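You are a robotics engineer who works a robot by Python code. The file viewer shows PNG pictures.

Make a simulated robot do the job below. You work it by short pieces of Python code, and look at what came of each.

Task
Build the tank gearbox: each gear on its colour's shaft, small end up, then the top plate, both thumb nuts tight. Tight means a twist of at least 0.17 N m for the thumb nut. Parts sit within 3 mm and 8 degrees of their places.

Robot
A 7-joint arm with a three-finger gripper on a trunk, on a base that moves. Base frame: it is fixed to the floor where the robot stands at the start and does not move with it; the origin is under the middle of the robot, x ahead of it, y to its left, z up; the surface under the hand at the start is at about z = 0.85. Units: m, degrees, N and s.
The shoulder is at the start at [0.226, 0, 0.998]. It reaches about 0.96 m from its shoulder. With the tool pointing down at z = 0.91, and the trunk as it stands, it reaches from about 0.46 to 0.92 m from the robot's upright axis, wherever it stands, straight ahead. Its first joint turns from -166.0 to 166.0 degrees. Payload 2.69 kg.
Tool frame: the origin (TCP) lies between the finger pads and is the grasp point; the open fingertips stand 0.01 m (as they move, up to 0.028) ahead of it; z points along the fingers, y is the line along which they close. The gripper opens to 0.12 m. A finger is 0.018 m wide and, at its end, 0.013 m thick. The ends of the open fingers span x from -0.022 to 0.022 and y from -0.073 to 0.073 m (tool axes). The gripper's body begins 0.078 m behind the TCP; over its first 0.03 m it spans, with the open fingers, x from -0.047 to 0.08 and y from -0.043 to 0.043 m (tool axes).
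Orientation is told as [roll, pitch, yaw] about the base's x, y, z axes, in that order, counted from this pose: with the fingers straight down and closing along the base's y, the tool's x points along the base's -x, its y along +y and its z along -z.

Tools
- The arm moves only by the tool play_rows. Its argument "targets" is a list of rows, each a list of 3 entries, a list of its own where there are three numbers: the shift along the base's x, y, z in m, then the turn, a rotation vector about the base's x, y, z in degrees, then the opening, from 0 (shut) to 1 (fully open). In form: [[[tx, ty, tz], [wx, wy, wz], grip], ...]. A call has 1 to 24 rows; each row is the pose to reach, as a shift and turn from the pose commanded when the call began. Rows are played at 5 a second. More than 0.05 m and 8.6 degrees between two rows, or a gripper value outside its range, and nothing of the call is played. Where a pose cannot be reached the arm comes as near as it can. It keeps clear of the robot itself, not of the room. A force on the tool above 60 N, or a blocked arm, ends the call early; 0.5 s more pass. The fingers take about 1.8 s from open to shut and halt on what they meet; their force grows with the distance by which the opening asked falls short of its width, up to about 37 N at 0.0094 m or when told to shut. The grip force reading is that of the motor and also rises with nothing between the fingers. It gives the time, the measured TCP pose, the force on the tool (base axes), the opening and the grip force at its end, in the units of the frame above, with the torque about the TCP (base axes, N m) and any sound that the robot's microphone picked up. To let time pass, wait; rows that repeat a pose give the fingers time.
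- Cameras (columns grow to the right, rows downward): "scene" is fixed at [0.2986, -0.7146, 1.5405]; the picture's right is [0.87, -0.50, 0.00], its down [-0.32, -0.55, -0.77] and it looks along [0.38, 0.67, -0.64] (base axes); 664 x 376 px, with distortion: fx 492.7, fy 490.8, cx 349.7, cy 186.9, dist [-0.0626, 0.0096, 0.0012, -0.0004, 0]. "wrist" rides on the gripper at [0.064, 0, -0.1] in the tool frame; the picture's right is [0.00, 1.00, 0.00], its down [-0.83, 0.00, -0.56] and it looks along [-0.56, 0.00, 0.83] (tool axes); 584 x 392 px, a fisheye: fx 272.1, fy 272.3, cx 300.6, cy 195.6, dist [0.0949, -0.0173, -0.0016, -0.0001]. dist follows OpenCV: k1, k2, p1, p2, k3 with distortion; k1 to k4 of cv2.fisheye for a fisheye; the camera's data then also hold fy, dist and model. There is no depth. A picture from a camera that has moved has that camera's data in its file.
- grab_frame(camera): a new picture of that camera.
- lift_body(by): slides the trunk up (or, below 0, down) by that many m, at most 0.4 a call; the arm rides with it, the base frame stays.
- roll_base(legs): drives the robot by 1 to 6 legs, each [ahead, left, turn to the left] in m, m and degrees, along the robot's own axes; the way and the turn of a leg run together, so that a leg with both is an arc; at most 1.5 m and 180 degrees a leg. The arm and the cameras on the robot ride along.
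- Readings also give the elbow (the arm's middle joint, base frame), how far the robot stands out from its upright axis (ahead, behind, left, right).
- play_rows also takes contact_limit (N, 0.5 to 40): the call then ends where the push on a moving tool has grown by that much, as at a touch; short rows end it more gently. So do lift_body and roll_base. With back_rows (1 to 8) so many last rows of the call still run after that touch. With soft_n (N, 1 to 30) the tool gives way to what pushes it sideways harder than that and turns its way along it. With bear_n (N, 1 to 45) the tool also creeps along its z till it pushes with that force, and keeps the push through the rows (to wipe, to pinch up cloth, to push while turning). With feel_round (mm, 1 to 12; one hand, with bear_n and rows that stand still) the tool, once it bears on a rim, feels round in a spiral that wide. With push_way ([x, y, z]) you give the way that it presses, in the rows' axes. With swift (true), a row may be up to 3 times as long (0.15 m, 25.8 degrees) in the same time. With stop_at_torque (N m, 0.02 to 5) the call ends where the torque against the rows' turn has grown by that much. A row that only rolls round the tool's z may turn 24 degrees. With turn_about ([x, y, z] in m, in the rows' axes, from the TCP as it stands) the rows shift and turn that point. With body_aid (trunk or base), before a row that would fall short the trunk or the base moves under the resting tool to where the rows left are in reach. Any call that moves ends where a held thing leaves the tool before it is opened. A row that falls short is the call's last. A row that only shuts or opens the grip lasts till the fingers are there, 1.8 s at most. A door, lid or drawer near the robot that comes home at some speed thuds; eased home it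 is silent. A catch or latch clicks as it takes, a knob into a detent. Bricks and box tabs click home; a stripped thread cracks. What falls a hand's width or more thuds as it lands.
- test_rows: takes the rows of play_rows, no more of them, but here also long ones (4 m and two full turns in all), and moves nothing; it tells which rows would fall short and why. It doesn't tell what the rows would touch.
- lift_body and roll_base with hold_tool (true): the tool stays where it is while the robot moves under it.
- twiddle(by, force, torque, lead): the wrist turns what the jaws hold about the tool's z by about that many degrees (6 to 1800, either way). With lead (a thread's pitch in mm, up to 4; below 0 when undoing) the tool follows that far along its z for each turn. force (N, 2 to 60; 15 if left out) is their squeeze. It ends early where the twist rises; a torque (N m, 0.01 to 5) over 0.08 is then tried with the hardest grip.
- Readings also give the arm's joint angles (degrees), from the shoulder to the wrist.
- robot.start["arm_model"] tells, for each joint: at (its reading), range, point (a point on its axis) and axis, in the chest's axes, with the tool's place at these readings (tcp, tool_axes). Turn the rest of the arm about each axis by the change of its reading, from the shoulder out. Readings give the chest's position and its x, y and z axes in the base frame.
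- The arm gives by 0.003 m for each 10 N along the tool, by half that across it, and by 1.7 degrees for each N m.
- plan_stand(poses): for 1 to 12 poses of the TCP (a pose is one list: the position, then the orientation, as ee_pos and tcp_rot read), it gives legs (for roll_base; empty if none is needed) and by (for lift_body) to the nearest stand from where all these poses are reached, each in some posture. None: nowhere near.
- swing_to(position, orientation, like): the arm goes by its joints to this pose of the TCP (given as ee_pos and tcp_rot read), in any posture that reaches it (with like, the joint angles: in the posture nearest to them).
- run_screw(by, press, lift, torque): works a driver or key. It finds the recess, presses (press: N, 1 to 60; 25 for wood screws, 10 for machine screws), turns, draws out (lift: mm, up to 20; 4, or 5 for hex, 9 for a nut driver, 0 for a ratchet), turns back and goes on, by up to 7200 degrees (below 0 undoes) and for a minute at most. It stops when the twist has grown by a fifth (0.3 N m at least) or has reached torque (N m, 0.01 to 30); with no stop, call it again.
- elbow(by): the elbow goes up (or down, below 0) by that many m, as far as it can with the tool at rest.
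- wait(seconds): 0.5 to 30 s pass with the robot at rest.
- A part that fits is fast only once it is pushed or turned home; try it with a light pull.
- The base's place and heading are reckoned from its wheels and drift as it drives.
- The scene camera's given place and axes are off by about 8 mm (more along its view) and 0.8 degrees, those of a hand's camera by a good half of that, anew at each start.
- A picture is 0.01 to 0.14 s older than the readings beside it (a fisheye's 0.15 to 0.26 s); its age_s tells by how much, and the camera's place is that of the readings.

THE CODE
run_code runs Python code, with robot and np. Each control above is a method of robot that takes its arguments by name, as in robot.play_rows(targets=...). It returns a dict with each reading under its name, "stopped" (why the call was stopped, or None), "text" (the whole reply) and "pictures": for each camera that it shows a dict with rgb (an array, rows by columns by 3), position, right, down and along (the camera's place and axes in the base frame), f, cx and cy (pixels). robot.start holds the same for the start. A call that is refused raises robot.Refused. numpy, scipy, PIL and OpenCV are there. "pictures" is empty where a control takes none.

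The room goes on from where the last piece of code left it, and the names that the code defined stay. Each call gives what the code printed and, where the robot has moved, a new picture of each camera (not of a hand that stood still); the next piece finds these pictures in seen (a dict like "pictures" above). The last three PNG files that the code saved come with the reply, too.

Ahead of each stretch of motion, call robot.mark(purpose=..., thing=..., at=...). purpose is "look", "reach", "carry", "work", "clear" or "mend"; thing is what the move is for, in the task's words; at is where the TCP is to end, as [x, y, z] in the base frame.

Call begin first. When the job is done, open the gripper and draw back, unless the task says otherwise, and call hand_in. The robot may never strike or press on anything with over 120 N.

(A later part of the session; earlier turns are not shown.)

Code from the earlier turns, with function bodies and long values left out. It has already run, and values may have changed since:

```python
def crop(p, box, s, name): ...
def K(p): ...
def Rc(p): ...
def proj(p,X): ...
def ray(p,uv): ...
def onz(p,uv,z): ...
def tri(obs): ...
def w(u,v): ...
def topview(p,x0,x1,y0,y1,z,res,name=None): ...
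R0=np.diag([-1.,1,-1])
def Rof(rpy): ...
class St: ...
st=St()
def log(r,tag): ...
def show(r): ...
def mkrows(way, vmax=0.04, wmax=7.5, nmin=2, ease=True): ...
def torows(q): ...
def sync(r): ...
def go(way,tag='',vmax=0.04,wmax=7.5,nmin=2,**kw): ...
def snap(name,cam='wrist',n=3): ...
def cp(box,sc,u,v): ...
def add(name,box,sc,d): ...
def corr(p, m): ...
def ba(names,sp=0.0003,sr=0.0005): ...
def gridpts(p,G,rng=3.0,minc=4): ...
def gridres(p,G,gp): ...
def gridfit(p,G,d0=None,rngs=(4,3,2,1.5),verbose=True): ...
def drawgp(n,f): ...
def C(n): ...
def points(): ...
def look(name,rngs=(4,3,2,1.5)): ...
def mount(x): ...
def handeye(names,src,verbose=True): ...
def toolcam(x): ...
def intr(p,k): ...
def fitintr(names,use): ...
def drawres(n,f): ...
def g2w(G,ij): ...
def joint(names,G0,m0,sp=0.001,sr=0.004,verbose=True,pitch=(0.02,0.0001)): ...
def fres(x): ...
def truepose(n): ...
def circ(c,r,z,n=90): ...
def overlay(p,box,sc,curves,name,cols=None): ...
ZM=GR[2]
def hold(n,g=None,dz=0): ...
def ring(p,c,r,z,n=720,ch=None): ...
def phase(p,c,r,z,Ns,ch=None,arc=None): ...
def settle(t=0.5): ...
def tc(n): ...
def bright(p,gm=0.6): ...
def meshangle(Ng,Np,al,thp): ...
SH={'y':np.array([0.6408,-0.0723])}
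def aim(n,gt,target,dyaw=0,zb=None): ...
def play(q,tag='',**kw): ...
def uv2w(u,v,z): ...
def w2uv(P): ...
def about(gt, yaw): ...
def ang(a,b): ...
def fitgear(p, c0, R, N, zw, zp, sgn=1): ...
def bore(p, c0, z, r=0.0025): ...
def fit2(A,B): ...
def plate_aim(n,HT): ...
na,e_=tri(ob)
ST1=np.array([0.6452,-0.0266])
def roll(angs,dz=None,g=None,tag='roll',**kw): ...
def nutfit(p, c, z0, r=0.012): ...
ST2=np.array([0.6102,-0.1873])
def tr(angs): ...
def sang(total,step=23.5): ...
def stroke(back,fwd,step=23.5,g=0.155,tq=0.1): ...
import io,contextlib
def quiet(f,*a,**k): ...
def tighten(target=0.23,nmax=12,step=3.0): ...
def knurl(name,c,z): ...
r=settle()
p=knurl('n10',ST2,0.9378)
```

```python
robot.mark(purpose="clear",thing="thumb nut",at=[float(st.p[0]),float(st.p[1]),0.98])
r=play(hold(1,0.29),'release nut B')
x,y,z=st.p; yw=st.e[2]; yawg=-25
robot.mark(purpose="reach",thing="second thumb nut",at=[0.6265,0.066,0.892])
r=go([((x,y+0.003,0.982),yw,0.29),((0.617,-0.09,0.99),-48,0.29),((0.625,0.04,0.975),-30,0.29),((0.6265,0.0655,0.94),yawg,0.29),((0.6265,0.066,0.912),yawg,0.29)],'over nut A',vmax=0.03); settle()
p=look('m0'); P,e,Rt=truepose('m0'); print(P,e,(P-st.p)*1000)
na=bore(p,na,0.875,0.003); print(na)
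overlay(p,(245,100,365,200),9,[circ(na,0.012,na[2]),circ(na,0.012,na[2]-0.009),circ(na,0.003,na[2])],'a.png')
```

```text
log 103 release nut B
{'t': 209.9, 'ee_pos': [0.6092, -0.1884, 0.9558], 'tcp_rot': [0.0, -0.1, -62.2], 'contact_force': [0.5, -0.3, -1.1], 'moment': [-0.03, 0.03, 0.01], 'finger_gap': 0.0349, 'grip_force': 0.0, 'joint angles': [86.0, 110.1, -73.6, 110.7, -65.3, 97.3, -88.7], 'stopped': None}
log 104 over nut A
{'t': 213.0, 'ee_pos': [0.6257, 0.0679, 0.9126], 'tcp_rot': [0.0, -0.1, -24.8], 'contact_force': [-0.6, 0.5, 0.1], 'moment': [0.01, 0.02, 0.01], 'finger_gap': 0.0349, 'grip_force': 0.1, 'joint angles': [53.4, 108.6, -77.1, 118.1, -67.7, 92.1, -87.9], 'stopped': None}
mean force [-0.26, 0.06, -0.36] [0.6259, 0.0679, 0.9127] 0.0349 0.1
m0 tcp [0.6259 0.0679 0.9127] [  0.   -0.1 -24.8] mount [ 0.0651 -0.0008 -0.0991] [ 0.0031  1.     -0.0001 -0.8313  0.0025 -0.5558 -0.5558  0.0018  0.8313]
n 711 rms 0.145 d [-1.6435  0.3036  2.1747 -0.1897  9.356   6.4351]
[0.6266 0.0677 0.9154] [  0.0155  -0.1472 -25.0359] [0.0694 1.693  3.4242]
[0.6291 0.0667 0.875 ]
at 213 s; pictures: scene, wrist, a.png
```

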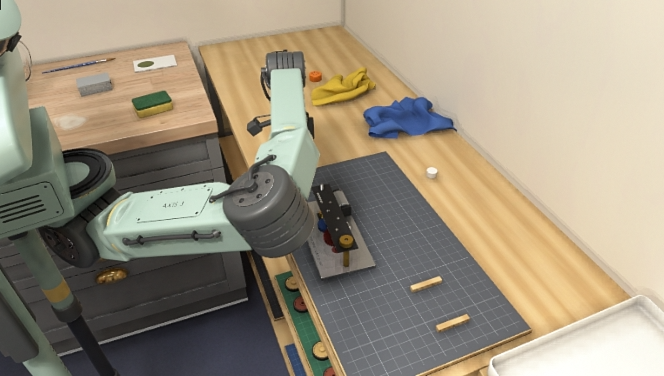

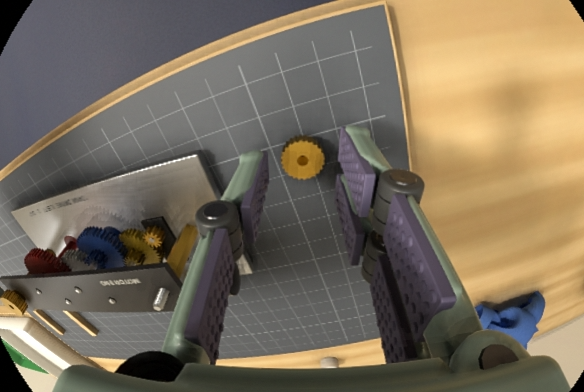

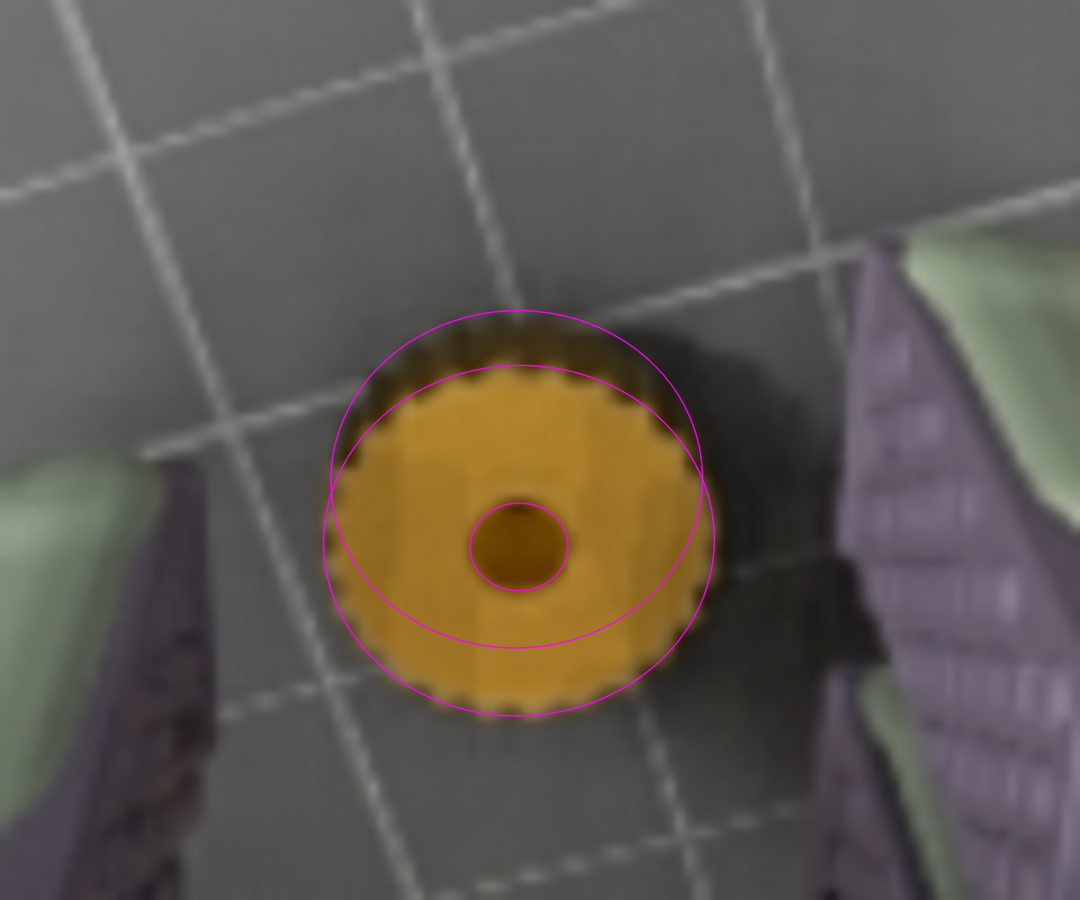

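```python
t=st.p+np.r_[(na[:2]-P[:2]-0.0005*Rt[:2,1])*0.85,0.8958-P[2]]
r=go([((t[0],t[1],t[2]+0.011),yawg,0.28),(t,yawg,0.26)],'down nut A',vmax=0.006,contact_limit=4)
assert not r['stopped']
r=play(hold(3,0.15),'grip nut A')
p=look('m1'); P,e,Rt=truepose('m1'); print(P,e,(P-st.p)*1000)
gw=bore(p,na,na[2],0.003); gt=Rt.T@(gw-P); zb=P[2]-ZM; print(gt,zb)
overlay(p,(245,120,365,220),9,[circ(gw,0.012,na[2]),circ(gw,0.003,na[2])],'b.png')
assert 0.021<r['finger_gap']<0.025 and r['grip_force']>8
G_=st.g; yawp=22
robot.mark(purpose="carry",thing="second thumb nut",at=[0.6435,-0.027,0.96])
Rn=Rof([0,0,yawp-0.2]).as_matrix()@R0; t=ST1-(Rn@np.r_[gt[:2],0])[:2]-[0.0015,0.0003]
q=mkrows([((0.629,0.06,0.94),-20,G_),((0.636,0.02,0.978),2,G_),((t[0],t[1],0.9715),yawp,G_)],vmax=0.025)
tx=robot.test_rows(targets=torows(q))['text']; print(tx); assert 'every row' in tx
r=play(q,'carry nut A'); settle()
p=look('m2'); gt=bore(tc('m2'),gt,gt[2],0.003); print(gt)
d,zz=aim('m2',gt,ST1,0,zb); P,e,Rt=truepose('m2'); gw=P+Rt@gt
overlay(bright(p,0.8),(245,90,365,220),8,[circ(gw,0.012,gw[2]),circ(gw,0.003,gw[2]),circ(ST1,0.003,0.9355),circ(ST1,0.003,0.9248)],'a.png')
```

```text
log 106 down nut A
{'t': 215.0, 'ee_pos': [0.628, 0.0677, 0.8904], 'tcp_rot': [0.0, -0.2, -24.8], 'contact_force': [1.1, -0.6, -0.7], 'moment': [-0.02, -0.01, -0.02], 'finger_gap': 0.0311, 'grip_force': 0.0, 'joint angles': [53.1, 107.2, -79.5, 118.9, -70.1, 90.6, -87.7], 'stopped': None}
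log 107 grip nut A
{'t': 216.2, 'ee_pos': [0.628, 0.0678, 0.8903], 'tcp_rot': [0.0, -0.2, -24.8], 'contact_force': [-0.3, -0.7, 0.2], 'moment': [-0.03, 0.01, -0.02], 'finger_gap': 0.0233, 'grip_force': 16.3, 'joint angles': [53.1, 107.2, -79.5, 118.9, -70.1, 90.5, -87.7], 'stopped': None}
m1 tcp [0.628  0.0678 0.8903] [  0.   -0.2 -24.8] mount [ 0.0633 -0.0003 -0.0994] [ 0.004   1.     -0.001  -0.8319  0.0028 -0.5549 -0.5549  0.0031  0.8319]
n 546 rms 0.154 d [-2.0638  0.5498  0.6355  0.1962  7.8709  6.7853]
[0.6296 0.0671 0.8947] [  0.0054  -0.162  -25.0445] [1.1501 2.4004 2.2785]
[0.     0.0004 0.0197] 0.03280601801077254
every row is in reach
log 108 carry nut A
{'t': 218.6, 'ee_pos': [0.6434, -0.0258, 0.97], 'tcp_rot': [0.0, -0.1, 22.0], 'contact_force': [0.1, -0.1, -0.2], 'moment': [-0.01, 0.0, 0.01], 'finger_gap': 0.0233, 'grip_force': 15.8, 'joint angles': [62.0, 104.9, -67.9, 111.0, -67.6, 104.3, -147.2], 'stopped': None}
mean force [0.16, 0.14, -0.37] [0.6433, -0.0256, 0.9701] 0.0233 15.7
m2 tcp [ 0.6433 -0.0256  0.9701] [-0.1 -0.1 22. ] mount [ 0.0642  0.0008 -0.1008] [ 0.0046  1.     -0.0017 -0.8314  0.0029 -0.5557 -0.5557  0.0039  0.8314]
n 1247 rms 0.106 d [-3.2429 -0.4453  1.8166  0.3746  6.1136  5.396 ]
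[0.     0.0002 0.0197]
true [ 0.644  -0.0254  0.9743] [-0.1861 -0.1032 21.7993] bottom [ 0.644  -0.0252  0.9415] off mm [ 1.2424 -1.3547]
at 219 s; pictures: scene, wrist, b.png, a.png
```

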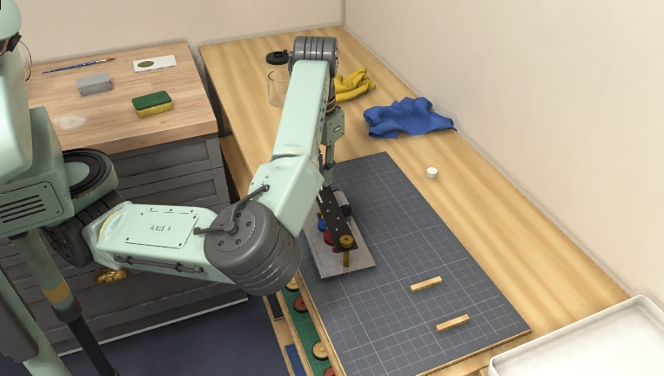

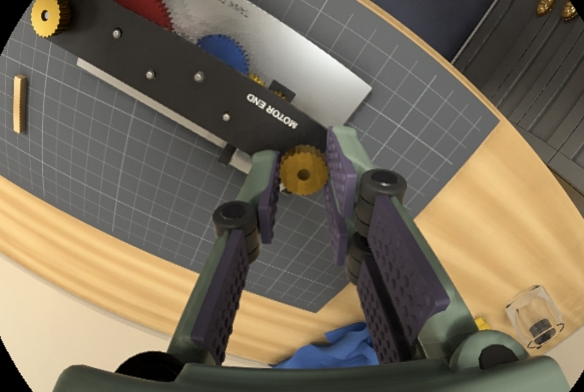

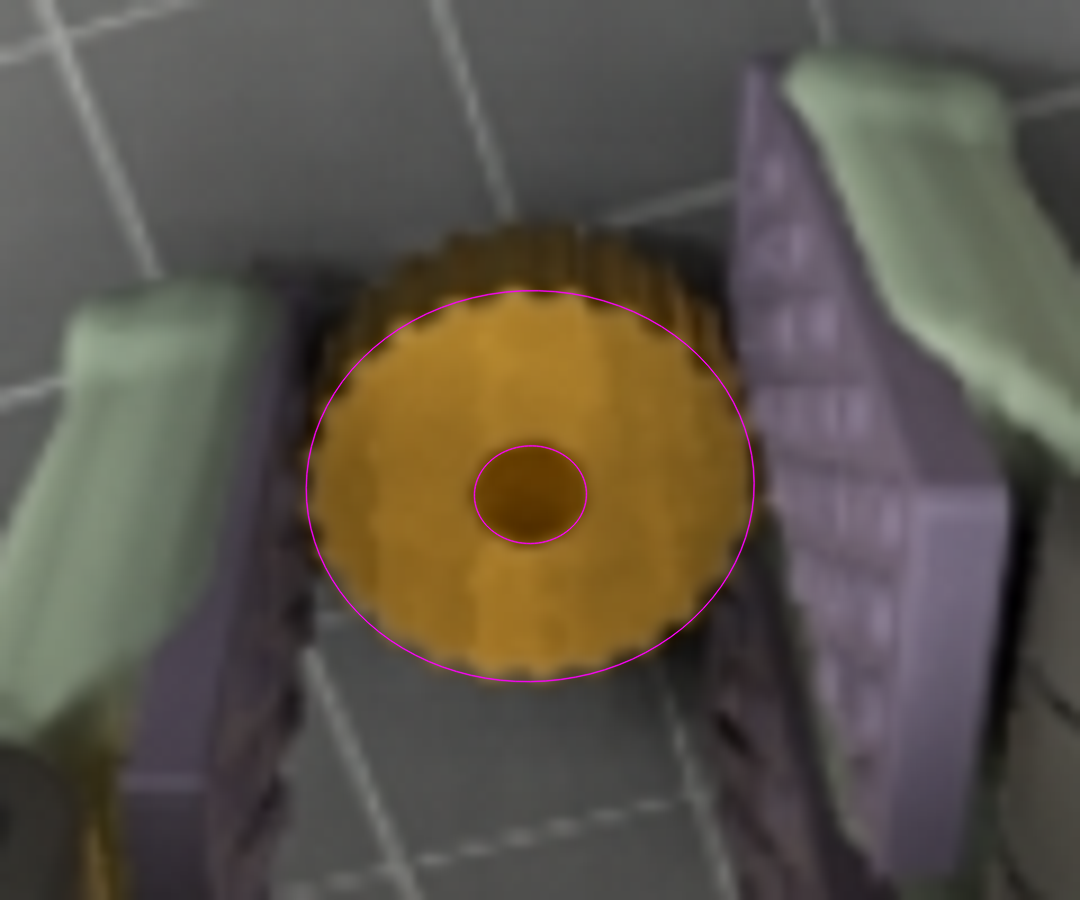

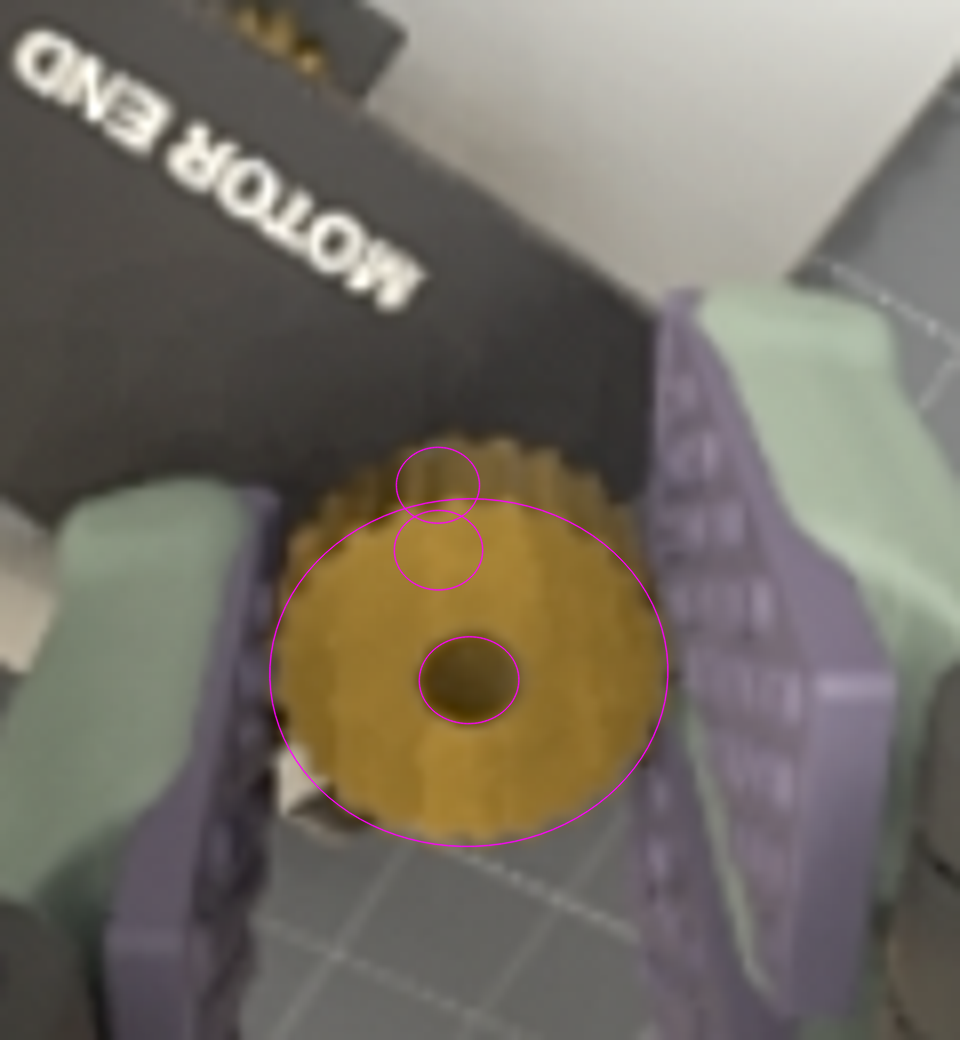

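```python
gt[1]=0.0004
x,y,z=st.p[0]+0.0011,st.p[1]-0.0012,st.p[2]
r=go([((x,y,z-0.002),yawp,G_,0.1,0.05),((x,y,z-0.016),yawp,G_,0.1,0.05)],'set nut A',vmax=0.002,contact_limit=4); settle()
p=look('m3'); d,zz=aim('m3',gt,ST1,0,zb); P,e,Rt=truepose('m3'); gw=P+Rt@gt; print(st.p,st.e)
overlay(bright(p,0.8),(245,90,365,220),8,[circ(gw,0.012,gw[2]),circ(gw,0.003,gw[2])],'a.png')
print(tr(np.arange(1,14)*22.))
```

```text
log 110 set nut A
{'t': 221.6, 'ee_pos': [0.6442, -0.0262, 0.9582], 'tcp_rot': [-0.1, -0.1, 22.0], 'contact_force': [0.8, -0.2, -0.1], 'moment': [0.04, -0.01, 0.03], 'finger_gap': 0.0233, 'grip_force': 15.3, 'joint angles': [62.2, 103.9, -69.0, 111.9, -68.8, 103.4, -147.1], 'stopped': "stopped in row 10: the force on the tool changed by as much as was asked; the commanded pose now lies on the row's line, as far along as the tool got"}
mean force [0.18, 0.38, 0.24] [0.6442, -0.0262, 0.9582] 0.0233 15.7
m3 tcp [ 0.6442 -0.0262  0.9582] [-0.1 -0.1 22. ] mount [ 0.0648 -0.0008 -0.0989] [ 0.0039  1.      0.0018 -0.8321  0.0043 -0.5545 -0.5545  0.0006  0.8322]
n 1236 rms 0.108 d [-2.337   0.8981  1.0069 -0.9828  9.3869  7.5401]
true [ 0.6452 -0.0266  0.962 ] [-0.1621 -0.1029 21.759 ] bottom [ 0.6452 -0.0263  0.9292] off mm [ 0.0381 -0.3113]
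[ 0.645  -0.0284  0.9582] [ 0.1   0.05 22.  ]
every row is in reach
at 222 s; pictures: scene, wrist, a.png
```

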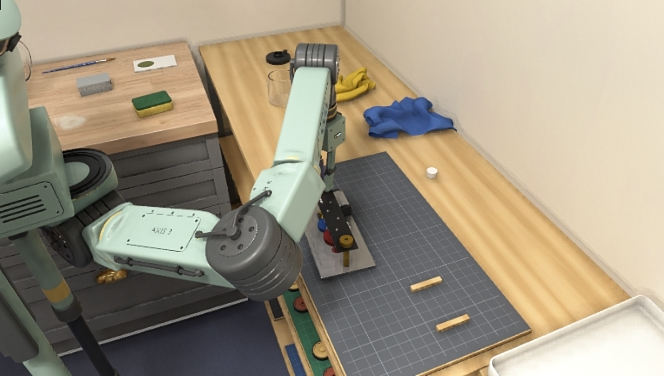

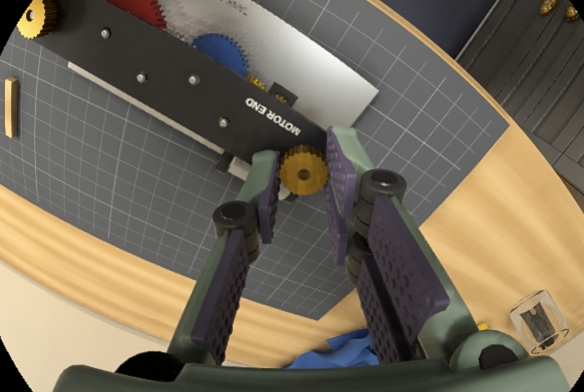

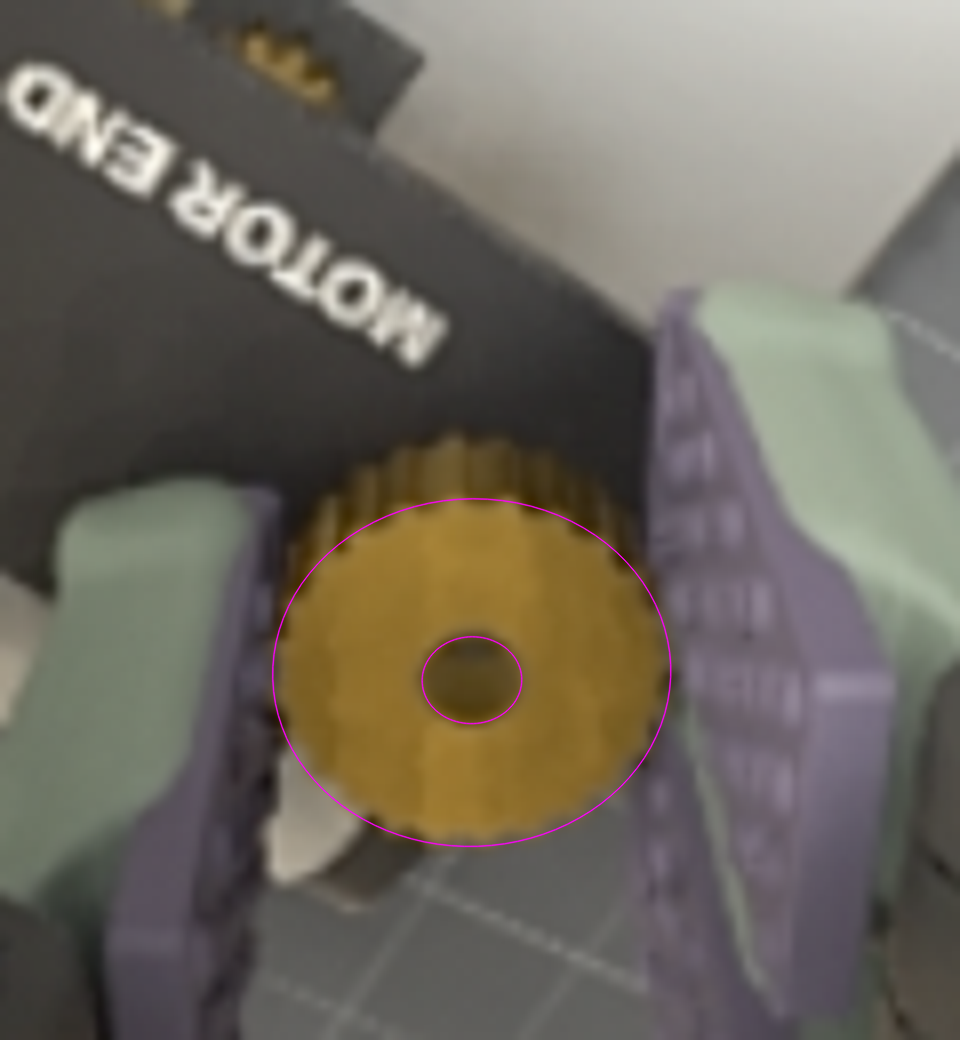

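```python
robot.mark(purpose="work",thing="second thumb nut",at=[0.645,-0.028,0.954])
a=np.r_[0,sang(290,20)]
r=quiet(roll,a,dz=-0.0009-a/360*0.001,stop_at_torque=0.1); assert not r['stopped']
for i in range(2):
    r=quiet(stroke,290,290); assert not r['stopped']
settle()
p=look('m4'); P,e,Rt=truepose('m4'); print(P,e,st.p,st.e)
overlay(bright(p,0.8),(245,90,365,220),8,[circ(ST1,0.012,0.9394),circ(ST1,0.003,0.9394)],'a.png')
```

```text
{'t': 225.9, 'ee_pos': [0.6442, -0.0267, 0.9565], 'tcp_rot': [-0.1, 0.0, 92.0], 'contact_force': [1.9, -0.1, -0.8], 'moment': [0.01, 0.02, 0.05], 'finger_gap': 0.0233, 'grip_force': 15.0, 'joint angles': [64.9, 111.4, -73.8, 112.1, -64.1, 95.9, 139.6], 'stopped': None}
{'t': 233.7, 'ee_pos': [0.644, -0.0256, 0.9557], 'tcp_rot': [-0.2, -0.5, 91.9], 'contact_force': [-0.7, 3.1, 0.0], 'moment': [0.11, -0.02, 0.04], 'finger_gap': 0.023, 'grip_force': 14.6, 'joint angles': [65.2, 111.8, -74.0, 112.0, -63.6, 95.2, 139.2], 'stopped': None}
{'t': 241.5, 'ee_pos': [0.6448, -0.0261, 0.9552], 'tcp_rot': [-0.3, -0.4, 92.2], 'contact_force': [-0.1, -0.7, 0.6], 'moment': [-0.03, 0.0, 0.01], 'finger_gap': 0.0225, 'grip_force': 13.8, 'joint angles': [65.4, 112.1, -74.6, 112.3, -63.6, 94.4, 138.9], 'stopped': None}
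mean force [0.01, 0.29, -0.08] [0.6448, -0.0261, 0.9552] 0.0225 13.8
m4 tcp [ 0.6448 -0.0261  0.9552] [-0.3 -0.4 92.3] mount [ 0.0642  0.0001 -0.1011] [ 0.0055  1.     -0.0006 -0.8309  0.0042 -0.5564 -0.5564  0.0035  0.8309]
n 783 rms 0.149 d [-3.4797 -2.3321  1.3249  1.7681  8.3004  7.9402]
[ 0.6457 -0.0273  0.959 ] [  -0.2622   -0.3762 -267.9032] [ 0.645  -0.0284  0.9549] [   0.1     0.05 -268.  ]
at 242 s; pictures: scene, wrist, a.png
```

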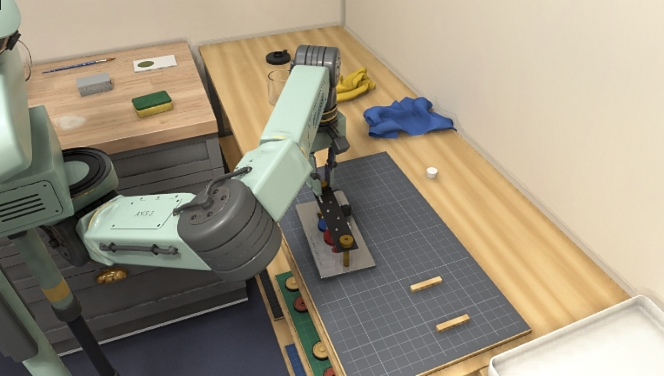

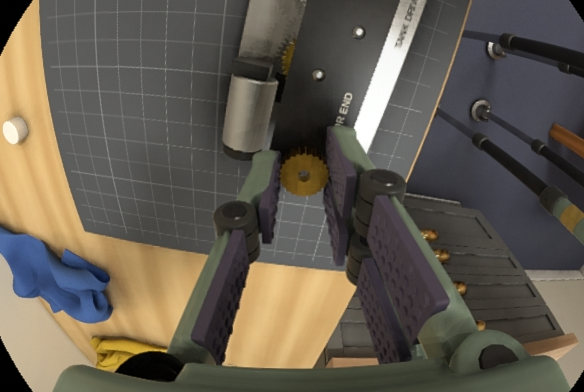

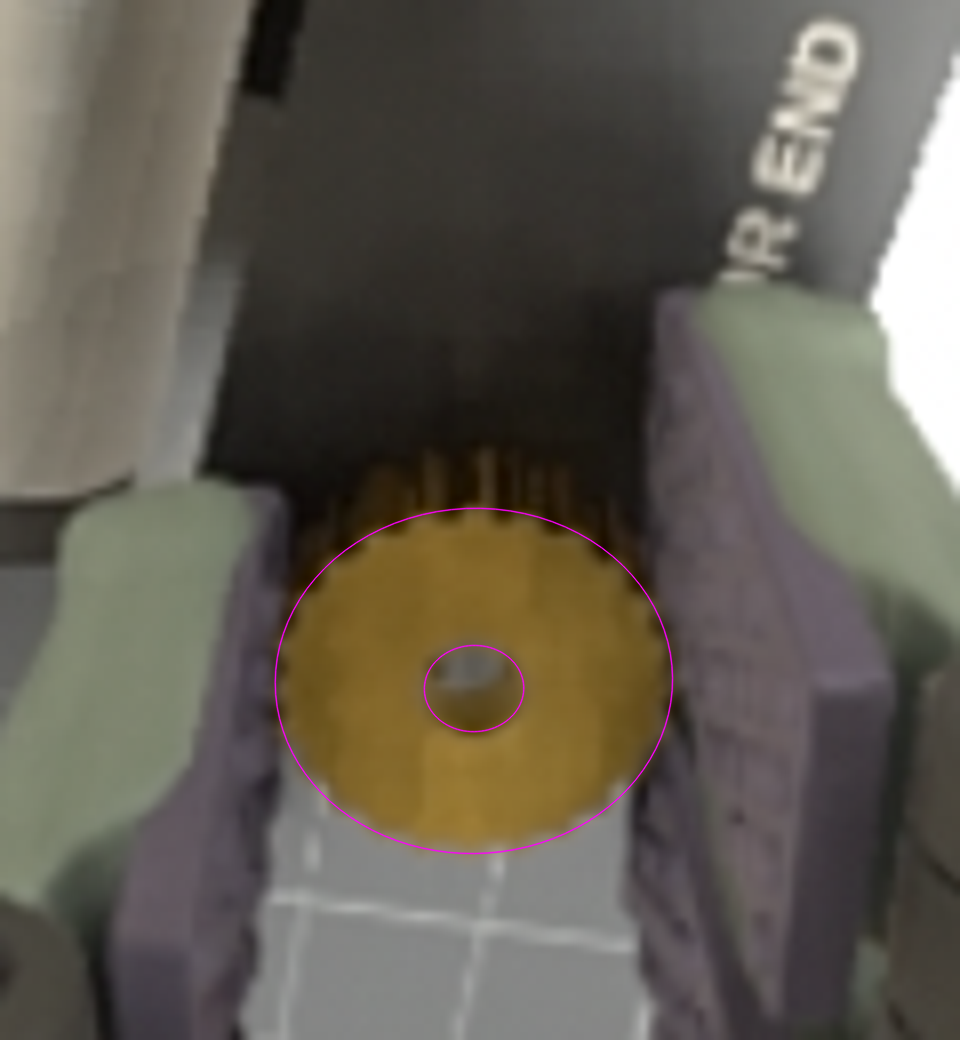

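```python
r=quiet(stroke,290,303); assert not r['stopped']
def last_stroke():
    play(hold(1,0.27),'open')
    r=roll(sang(-315),tag='wind back'); assert not r['stopped']
    play(hold(1,0.155),'grip')
    a=np.cumsum([10]+[21]*7+[16,13]+[10]*13); print(a)
    return roll(a,dz=-a/360*0.001,stop_at_torque=0.08)
r=quiet(last_stroke); print(st.e)
```

```text
{'t': 249.8, 'ee_pos': [0.6433, -0.0256, 0.955], 'tcp_rot': [-0.2, -0.1, 79.0], 'contact_force': [-0.1, -0.4, 0.4], 'moment': [0.02, -0.07, 0.03], 'finger_gap': 0.0233, 'grip_force': 15.1, 'joint angles': [66.0, 114.6, -76.0, 112.4, -62.3, 92.4, 151.3], 'stopped': None}
{'t': 259.2, 'ee_pos': [0.6433, -0.026, 0.9533], 'tcp_rot': [-0.8, -0.2, 117.4], 'contact_force': [-0.1, -0.2, 0.2], 'moment': [0.01, 0.04, -0.02], 'finger_gap': 0.0229, 'grip_force': 14.2, 'joint angles': [65.6, 112.3, -74.4, 112.5, -63.5, 94.2, 113.7], 'stopped': 'stopped in row 21: the torque grew by the amount asked; the commanded pose is now the measured one'}
[   0.1     0.05 -242.6 ]
at 259 s; pictures: scene, wrist
```

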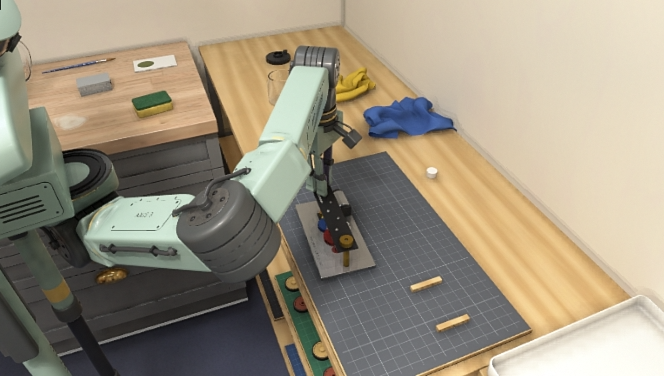

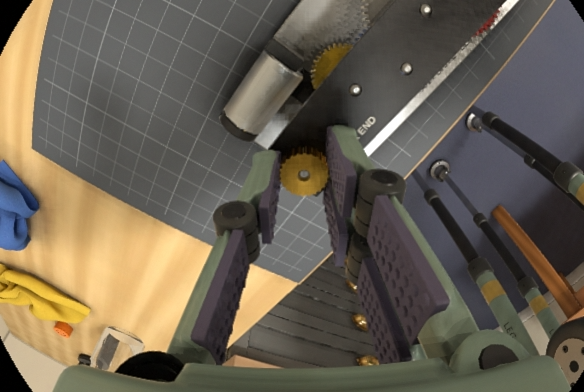

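```python
sync(st.last)
r=play(hold(1,0.08),'grip hard')
p=knurl('m5',ST1,0.9378)
r=tighten(0.25,5,3.0)
r=settle(); print(r['moment']); p=knurl('m6',ST1,0.9378)
overlay(bright(p,0.8),(245,90,365,220),8,[circ(ST1,0.012,0.9378),circ(ST1,0.003,0.9378)],'a.png')
```

```text
log 130 grip hard
{'t': 259.7, 'ee_pos': [0.6433, -0.0259, 0.9533], 'tcp_rot': [-0.7, -0.2, 117.4], 'contact_force': [0.8, -0.2, -0.8], 'moment': [-0.01, 0.03, -0.01], 'finger_gap': 0.0229, 'grip_force': 35.8, 'joint angles': [65.6, 112.3, -74.4, 112.5, -63.5, 94.2, 113.7], 'stopped': None}
m5 yaw -242.7 knurl (23, np.float64(-1.06), np.float64(16.7))
0 3.0 [-0.6, -0.2, 114.7] [0.05, 0.03, 0.13] [-0.5, -0.5, -0.3] 0.0222 35.9 None []
1 3.0 [-0.6, -0.1, 111.6] [-0.02, -0.02, 0.06] [-0.3, -0.1, 1.1] 0.0222 35.3 None []
2 3.0 [-0.6, -0.2, 108.7] [-0.01, 0.0, 0.16] [0.0, -0.1, 0.8] 0.0222 35.5 None []
3 3.0 [-0.7, -0.2, 105.7] [-0.01, -0.02, 0.2] [1.1, 1.0, 0.4] 0.0222 34.9 None []
4 3.0 [-0.5, 0.0, 102.9] [-0.04, 0.06, 0.25] [-0.7, -2.4, 2.6] 0.0222 35.3 None []
mean force [-1.27, -2.37, 2.35] [0.6434, -0.0259, 0.9532] 0.0222 35.3
[-0.09, 0.04, 0.1]
m6 yaw -257.3 knurl (23, np.float64(1.05), np.float64(18.0))
at 264 s; pictures: scene, wrist, a.png
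```

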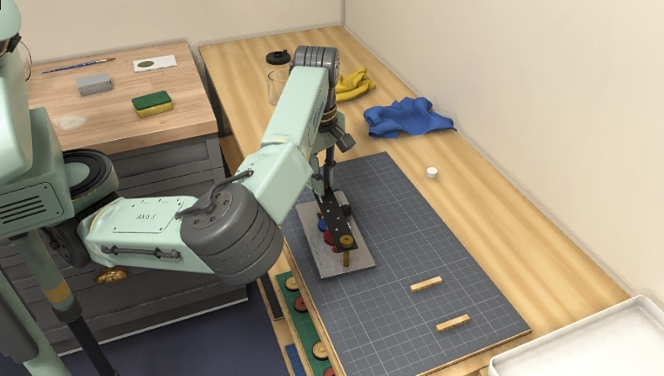

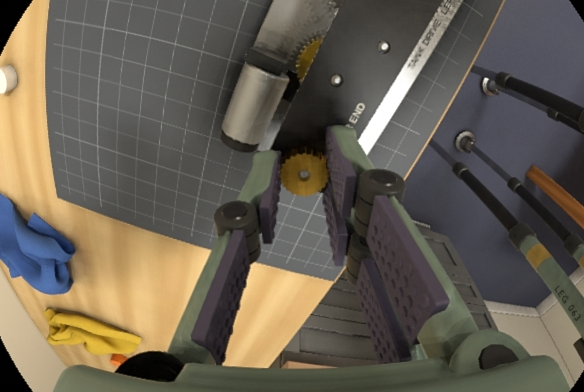

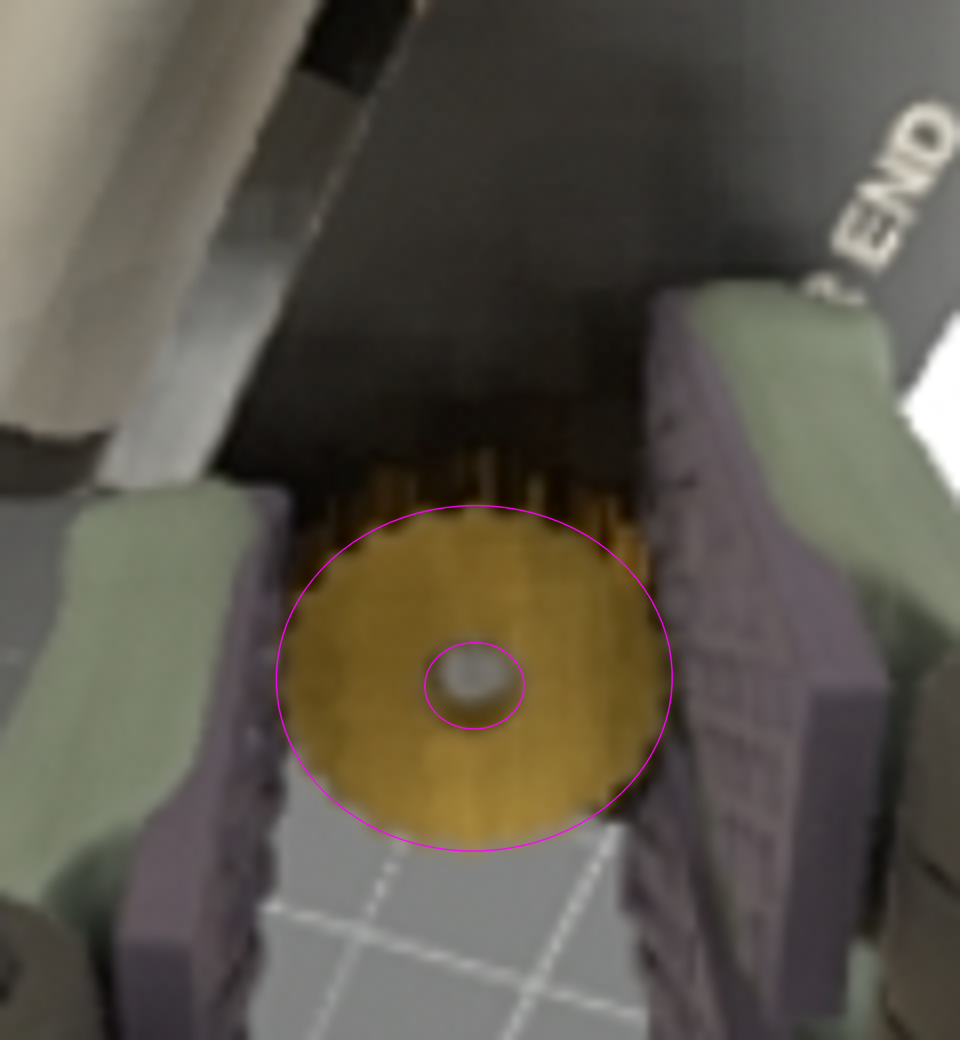

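```python
r=tighten(0.2,1,2.5)
assert r['moment'][2]>0.2
robot.mark(purpose="clear",thing="second thumb nut",at=[0.60,0.03,1.03])
r=play(hold(1,0.30),'release nut A')
x,y,z=st.p; yw=st.e[2]
q=mkrows([((x,y,z+0.03),yw,0.36),((0.60,0.03,1.03),yw+10,0.8)],vmax=0.025)
r=play(q,'draw back'); settle()
p=look('end'); sp=snap('s_end','scene')
crop(sp,(250,140,540,376),4,'a.png'); crop(sp,(295,170,385,290),10,'b.png')
```

```text
0 2.5 [-0.6, -0.1, 100.8] [-0.1, 0.06, 0.26] [-0.9, -3.0, 0.1] 0.0227 35.1 None []
log 138 release nut A
{'t': 264.9, 'ee_pos': [0.6434, -0.0256, 0.9533], 'tcp_rot': [-0.6, -0.2, 99.7], 'contact_force': [-0.5, -0.6, -0.1], 'moment': [0.03, 0.01, 0.01], 'finger_gap': 0.0357, 'grip_force': 0.0, 'joint angles': [65.4, 111.9, -74.1, 112.4, -63.9, 94.8, 131.7], 'stopped': None}
log 139 draw back
{'t': 266.8, 'ee_pos': [0.6006, 0.0296, 1.0295], 'tcp_rot': [0.2, -0.2, 109.9], 'contact_force': [-0.3, 0.2, 0.3], 'moment': [-0.02, 0.03, 0.01], 'finger_gap': 0.0962, 'grip_force': 0.2, 'joint angles': [61.5, 117.3, -64.2, 111.9, -54.2, 100.8, 130.5], 'stopped': None}
mean force [-0.03, -0.35, -0.11] [0.6007, 0.0298, 1.0293] 0.0962 0.0
end tcp [0.6007 0.0298 1.0293] [  0.3  -0.3 109.7] mount [ 0.0639 -0.0006 -0.1002] [ 0.0081  1.     -0.0001 -0.8309  0.0066 -0.5563 -0.5563  0.0046  0.831 ]
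n 654 rms 0.071 d [-3.2793 -0.3259  0.6126  4.6511  7.4667  7.4364]
at 267 s; pictures: scene, wrist, a.png, b.png
```

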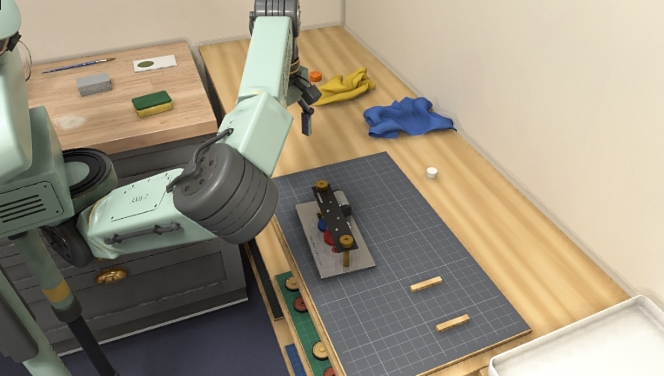

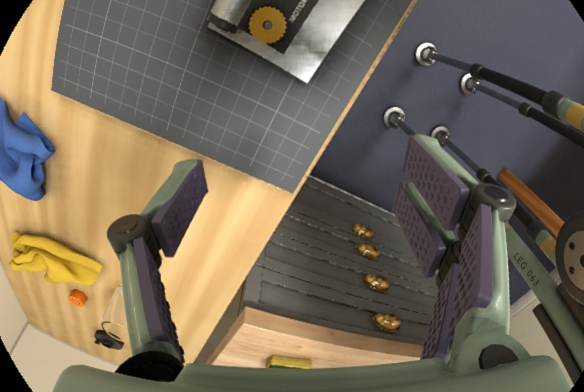

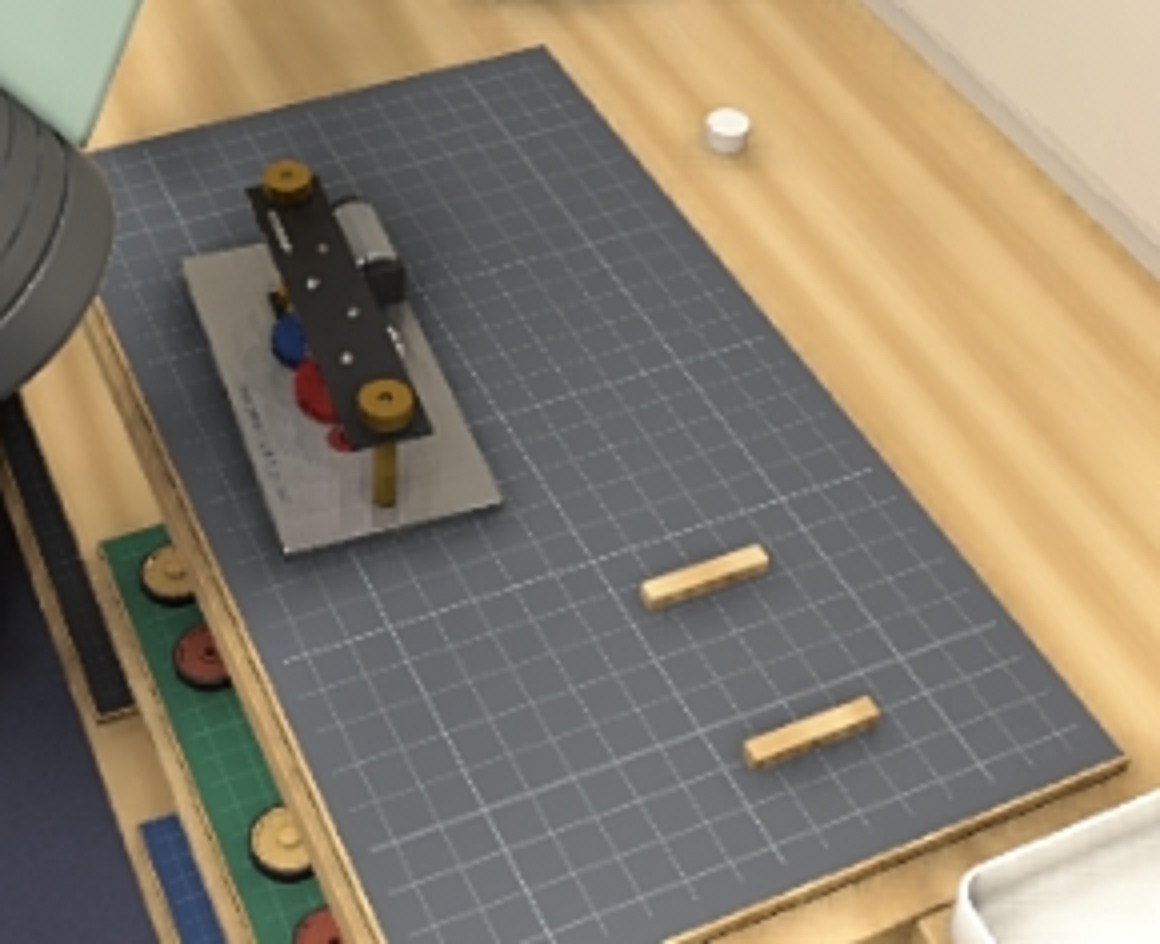

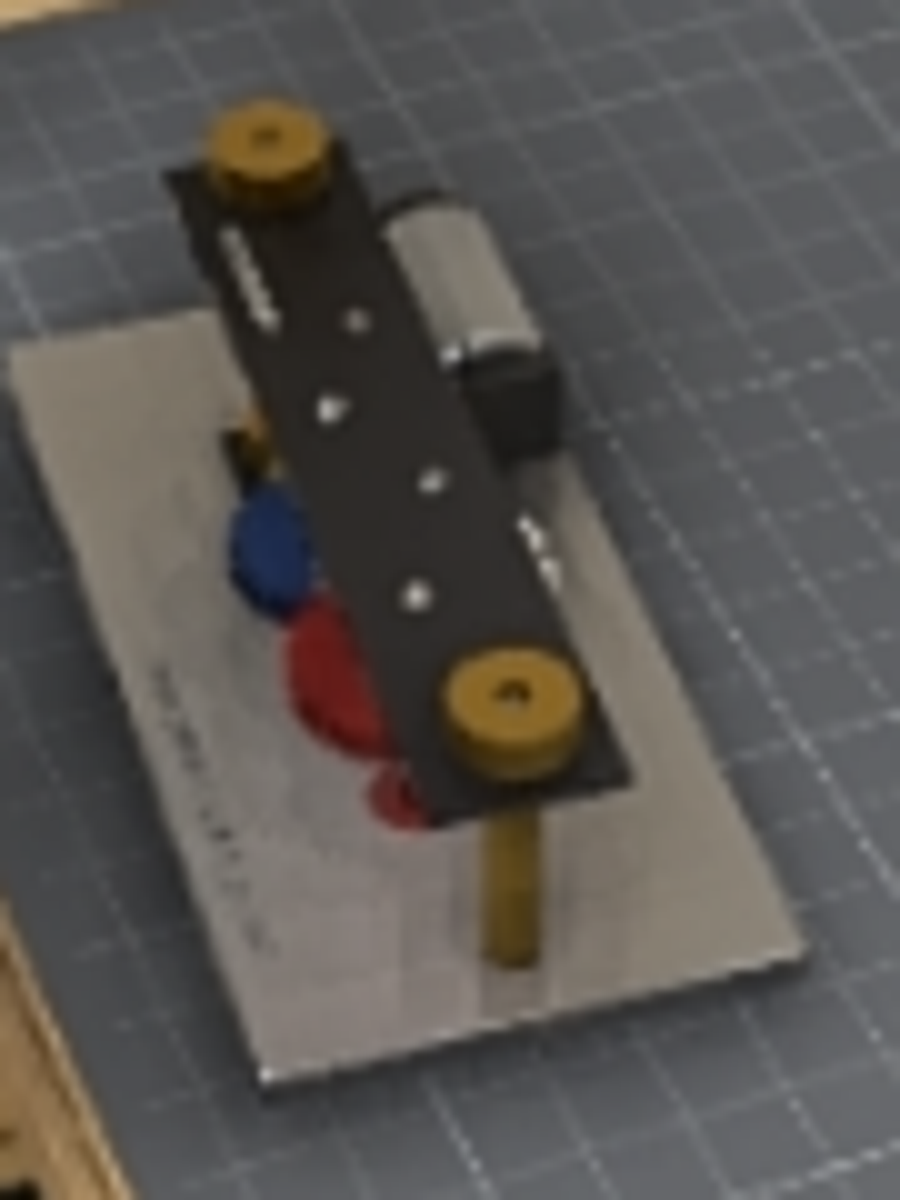

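```python
cur=[circ(SH['y'],0.019,0.8823),circ(SH['b'],0.021,0.8916),circ(SH['w'],0.023,0.901),circ(SH['r'],0.025,0.910)]
overlay(bright(C('m0'),0.7),(10,195,190,305),7,cur,'a.png')
overlay(bright(C('n4'),0.7),(100,0,300,130),6,cur,'b.png')
overlay(C('end'),(225,0,315,70),10,[circ(ST1,0.012,0.9378)],'c.png')
```

```text
at 267 s; pictures: a.png, b.png, c.png
```

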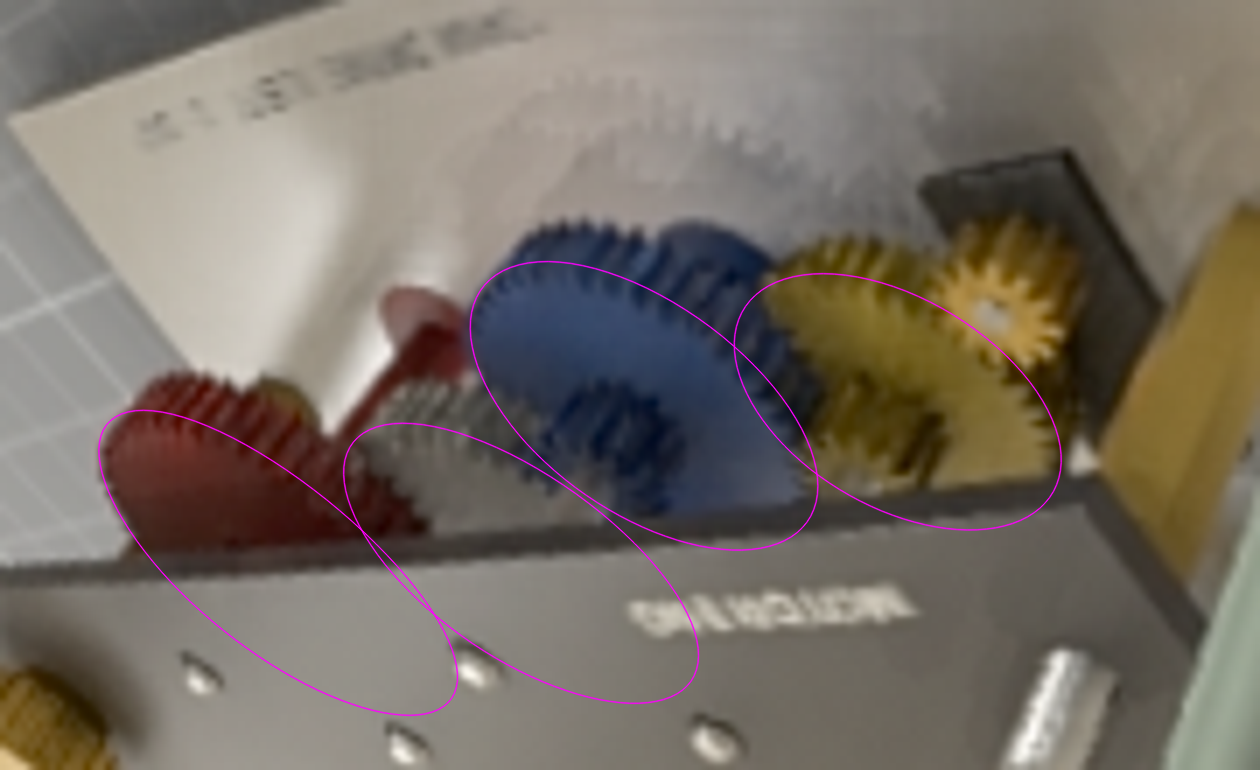

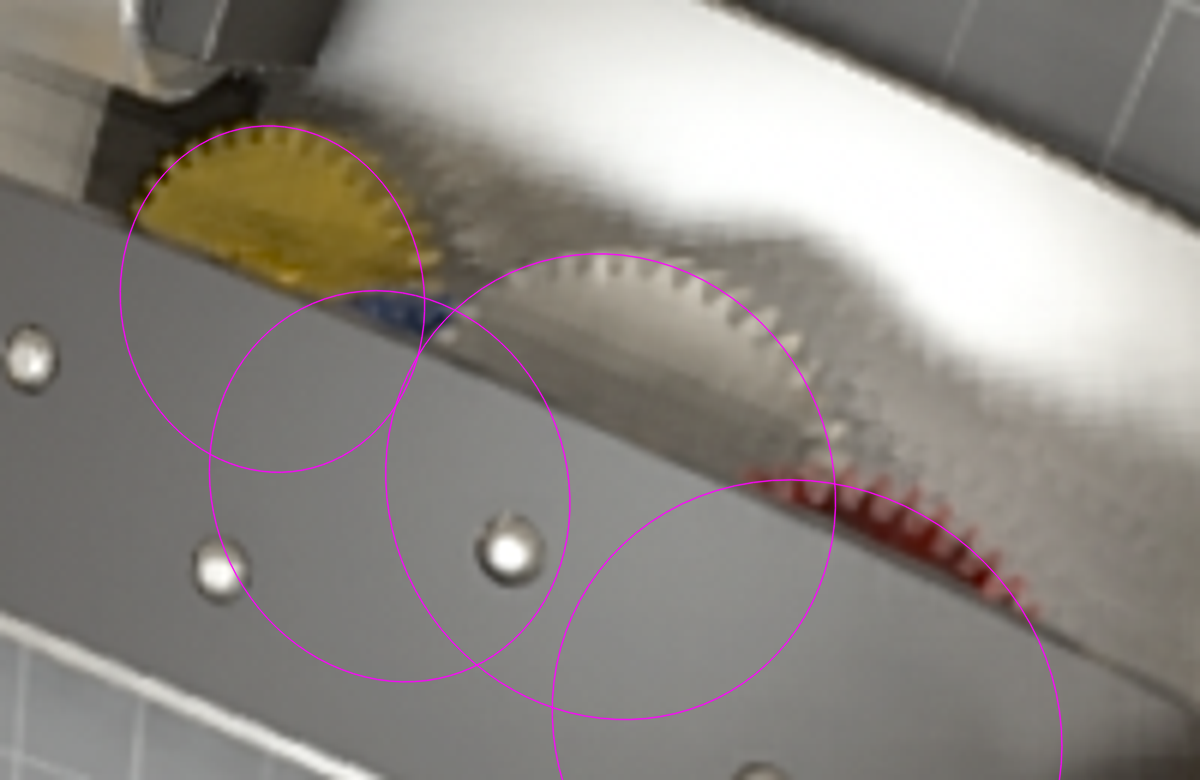

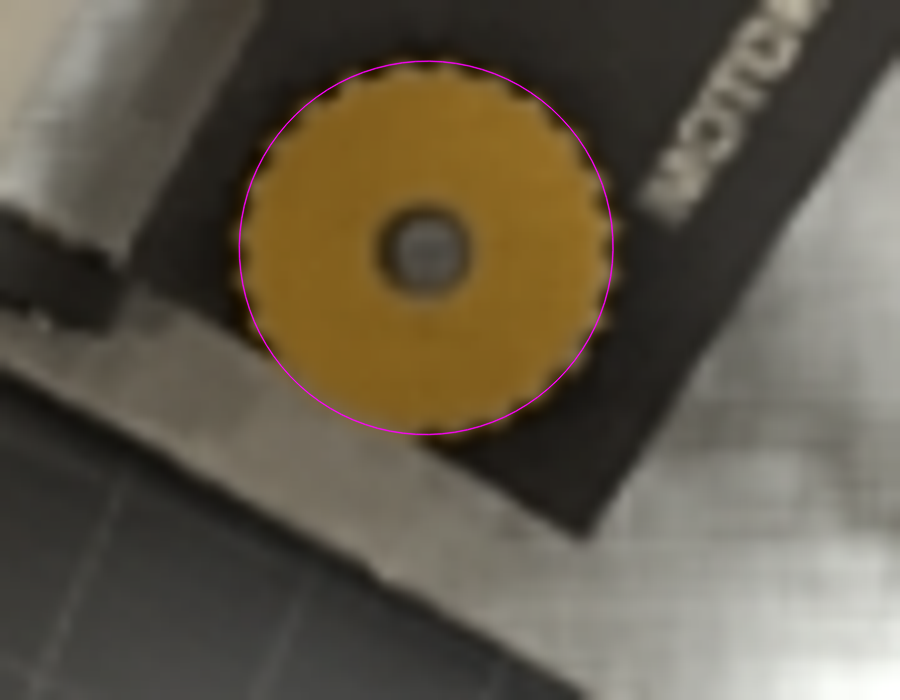

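Request:
hand_in()

```text
Handed in.
```

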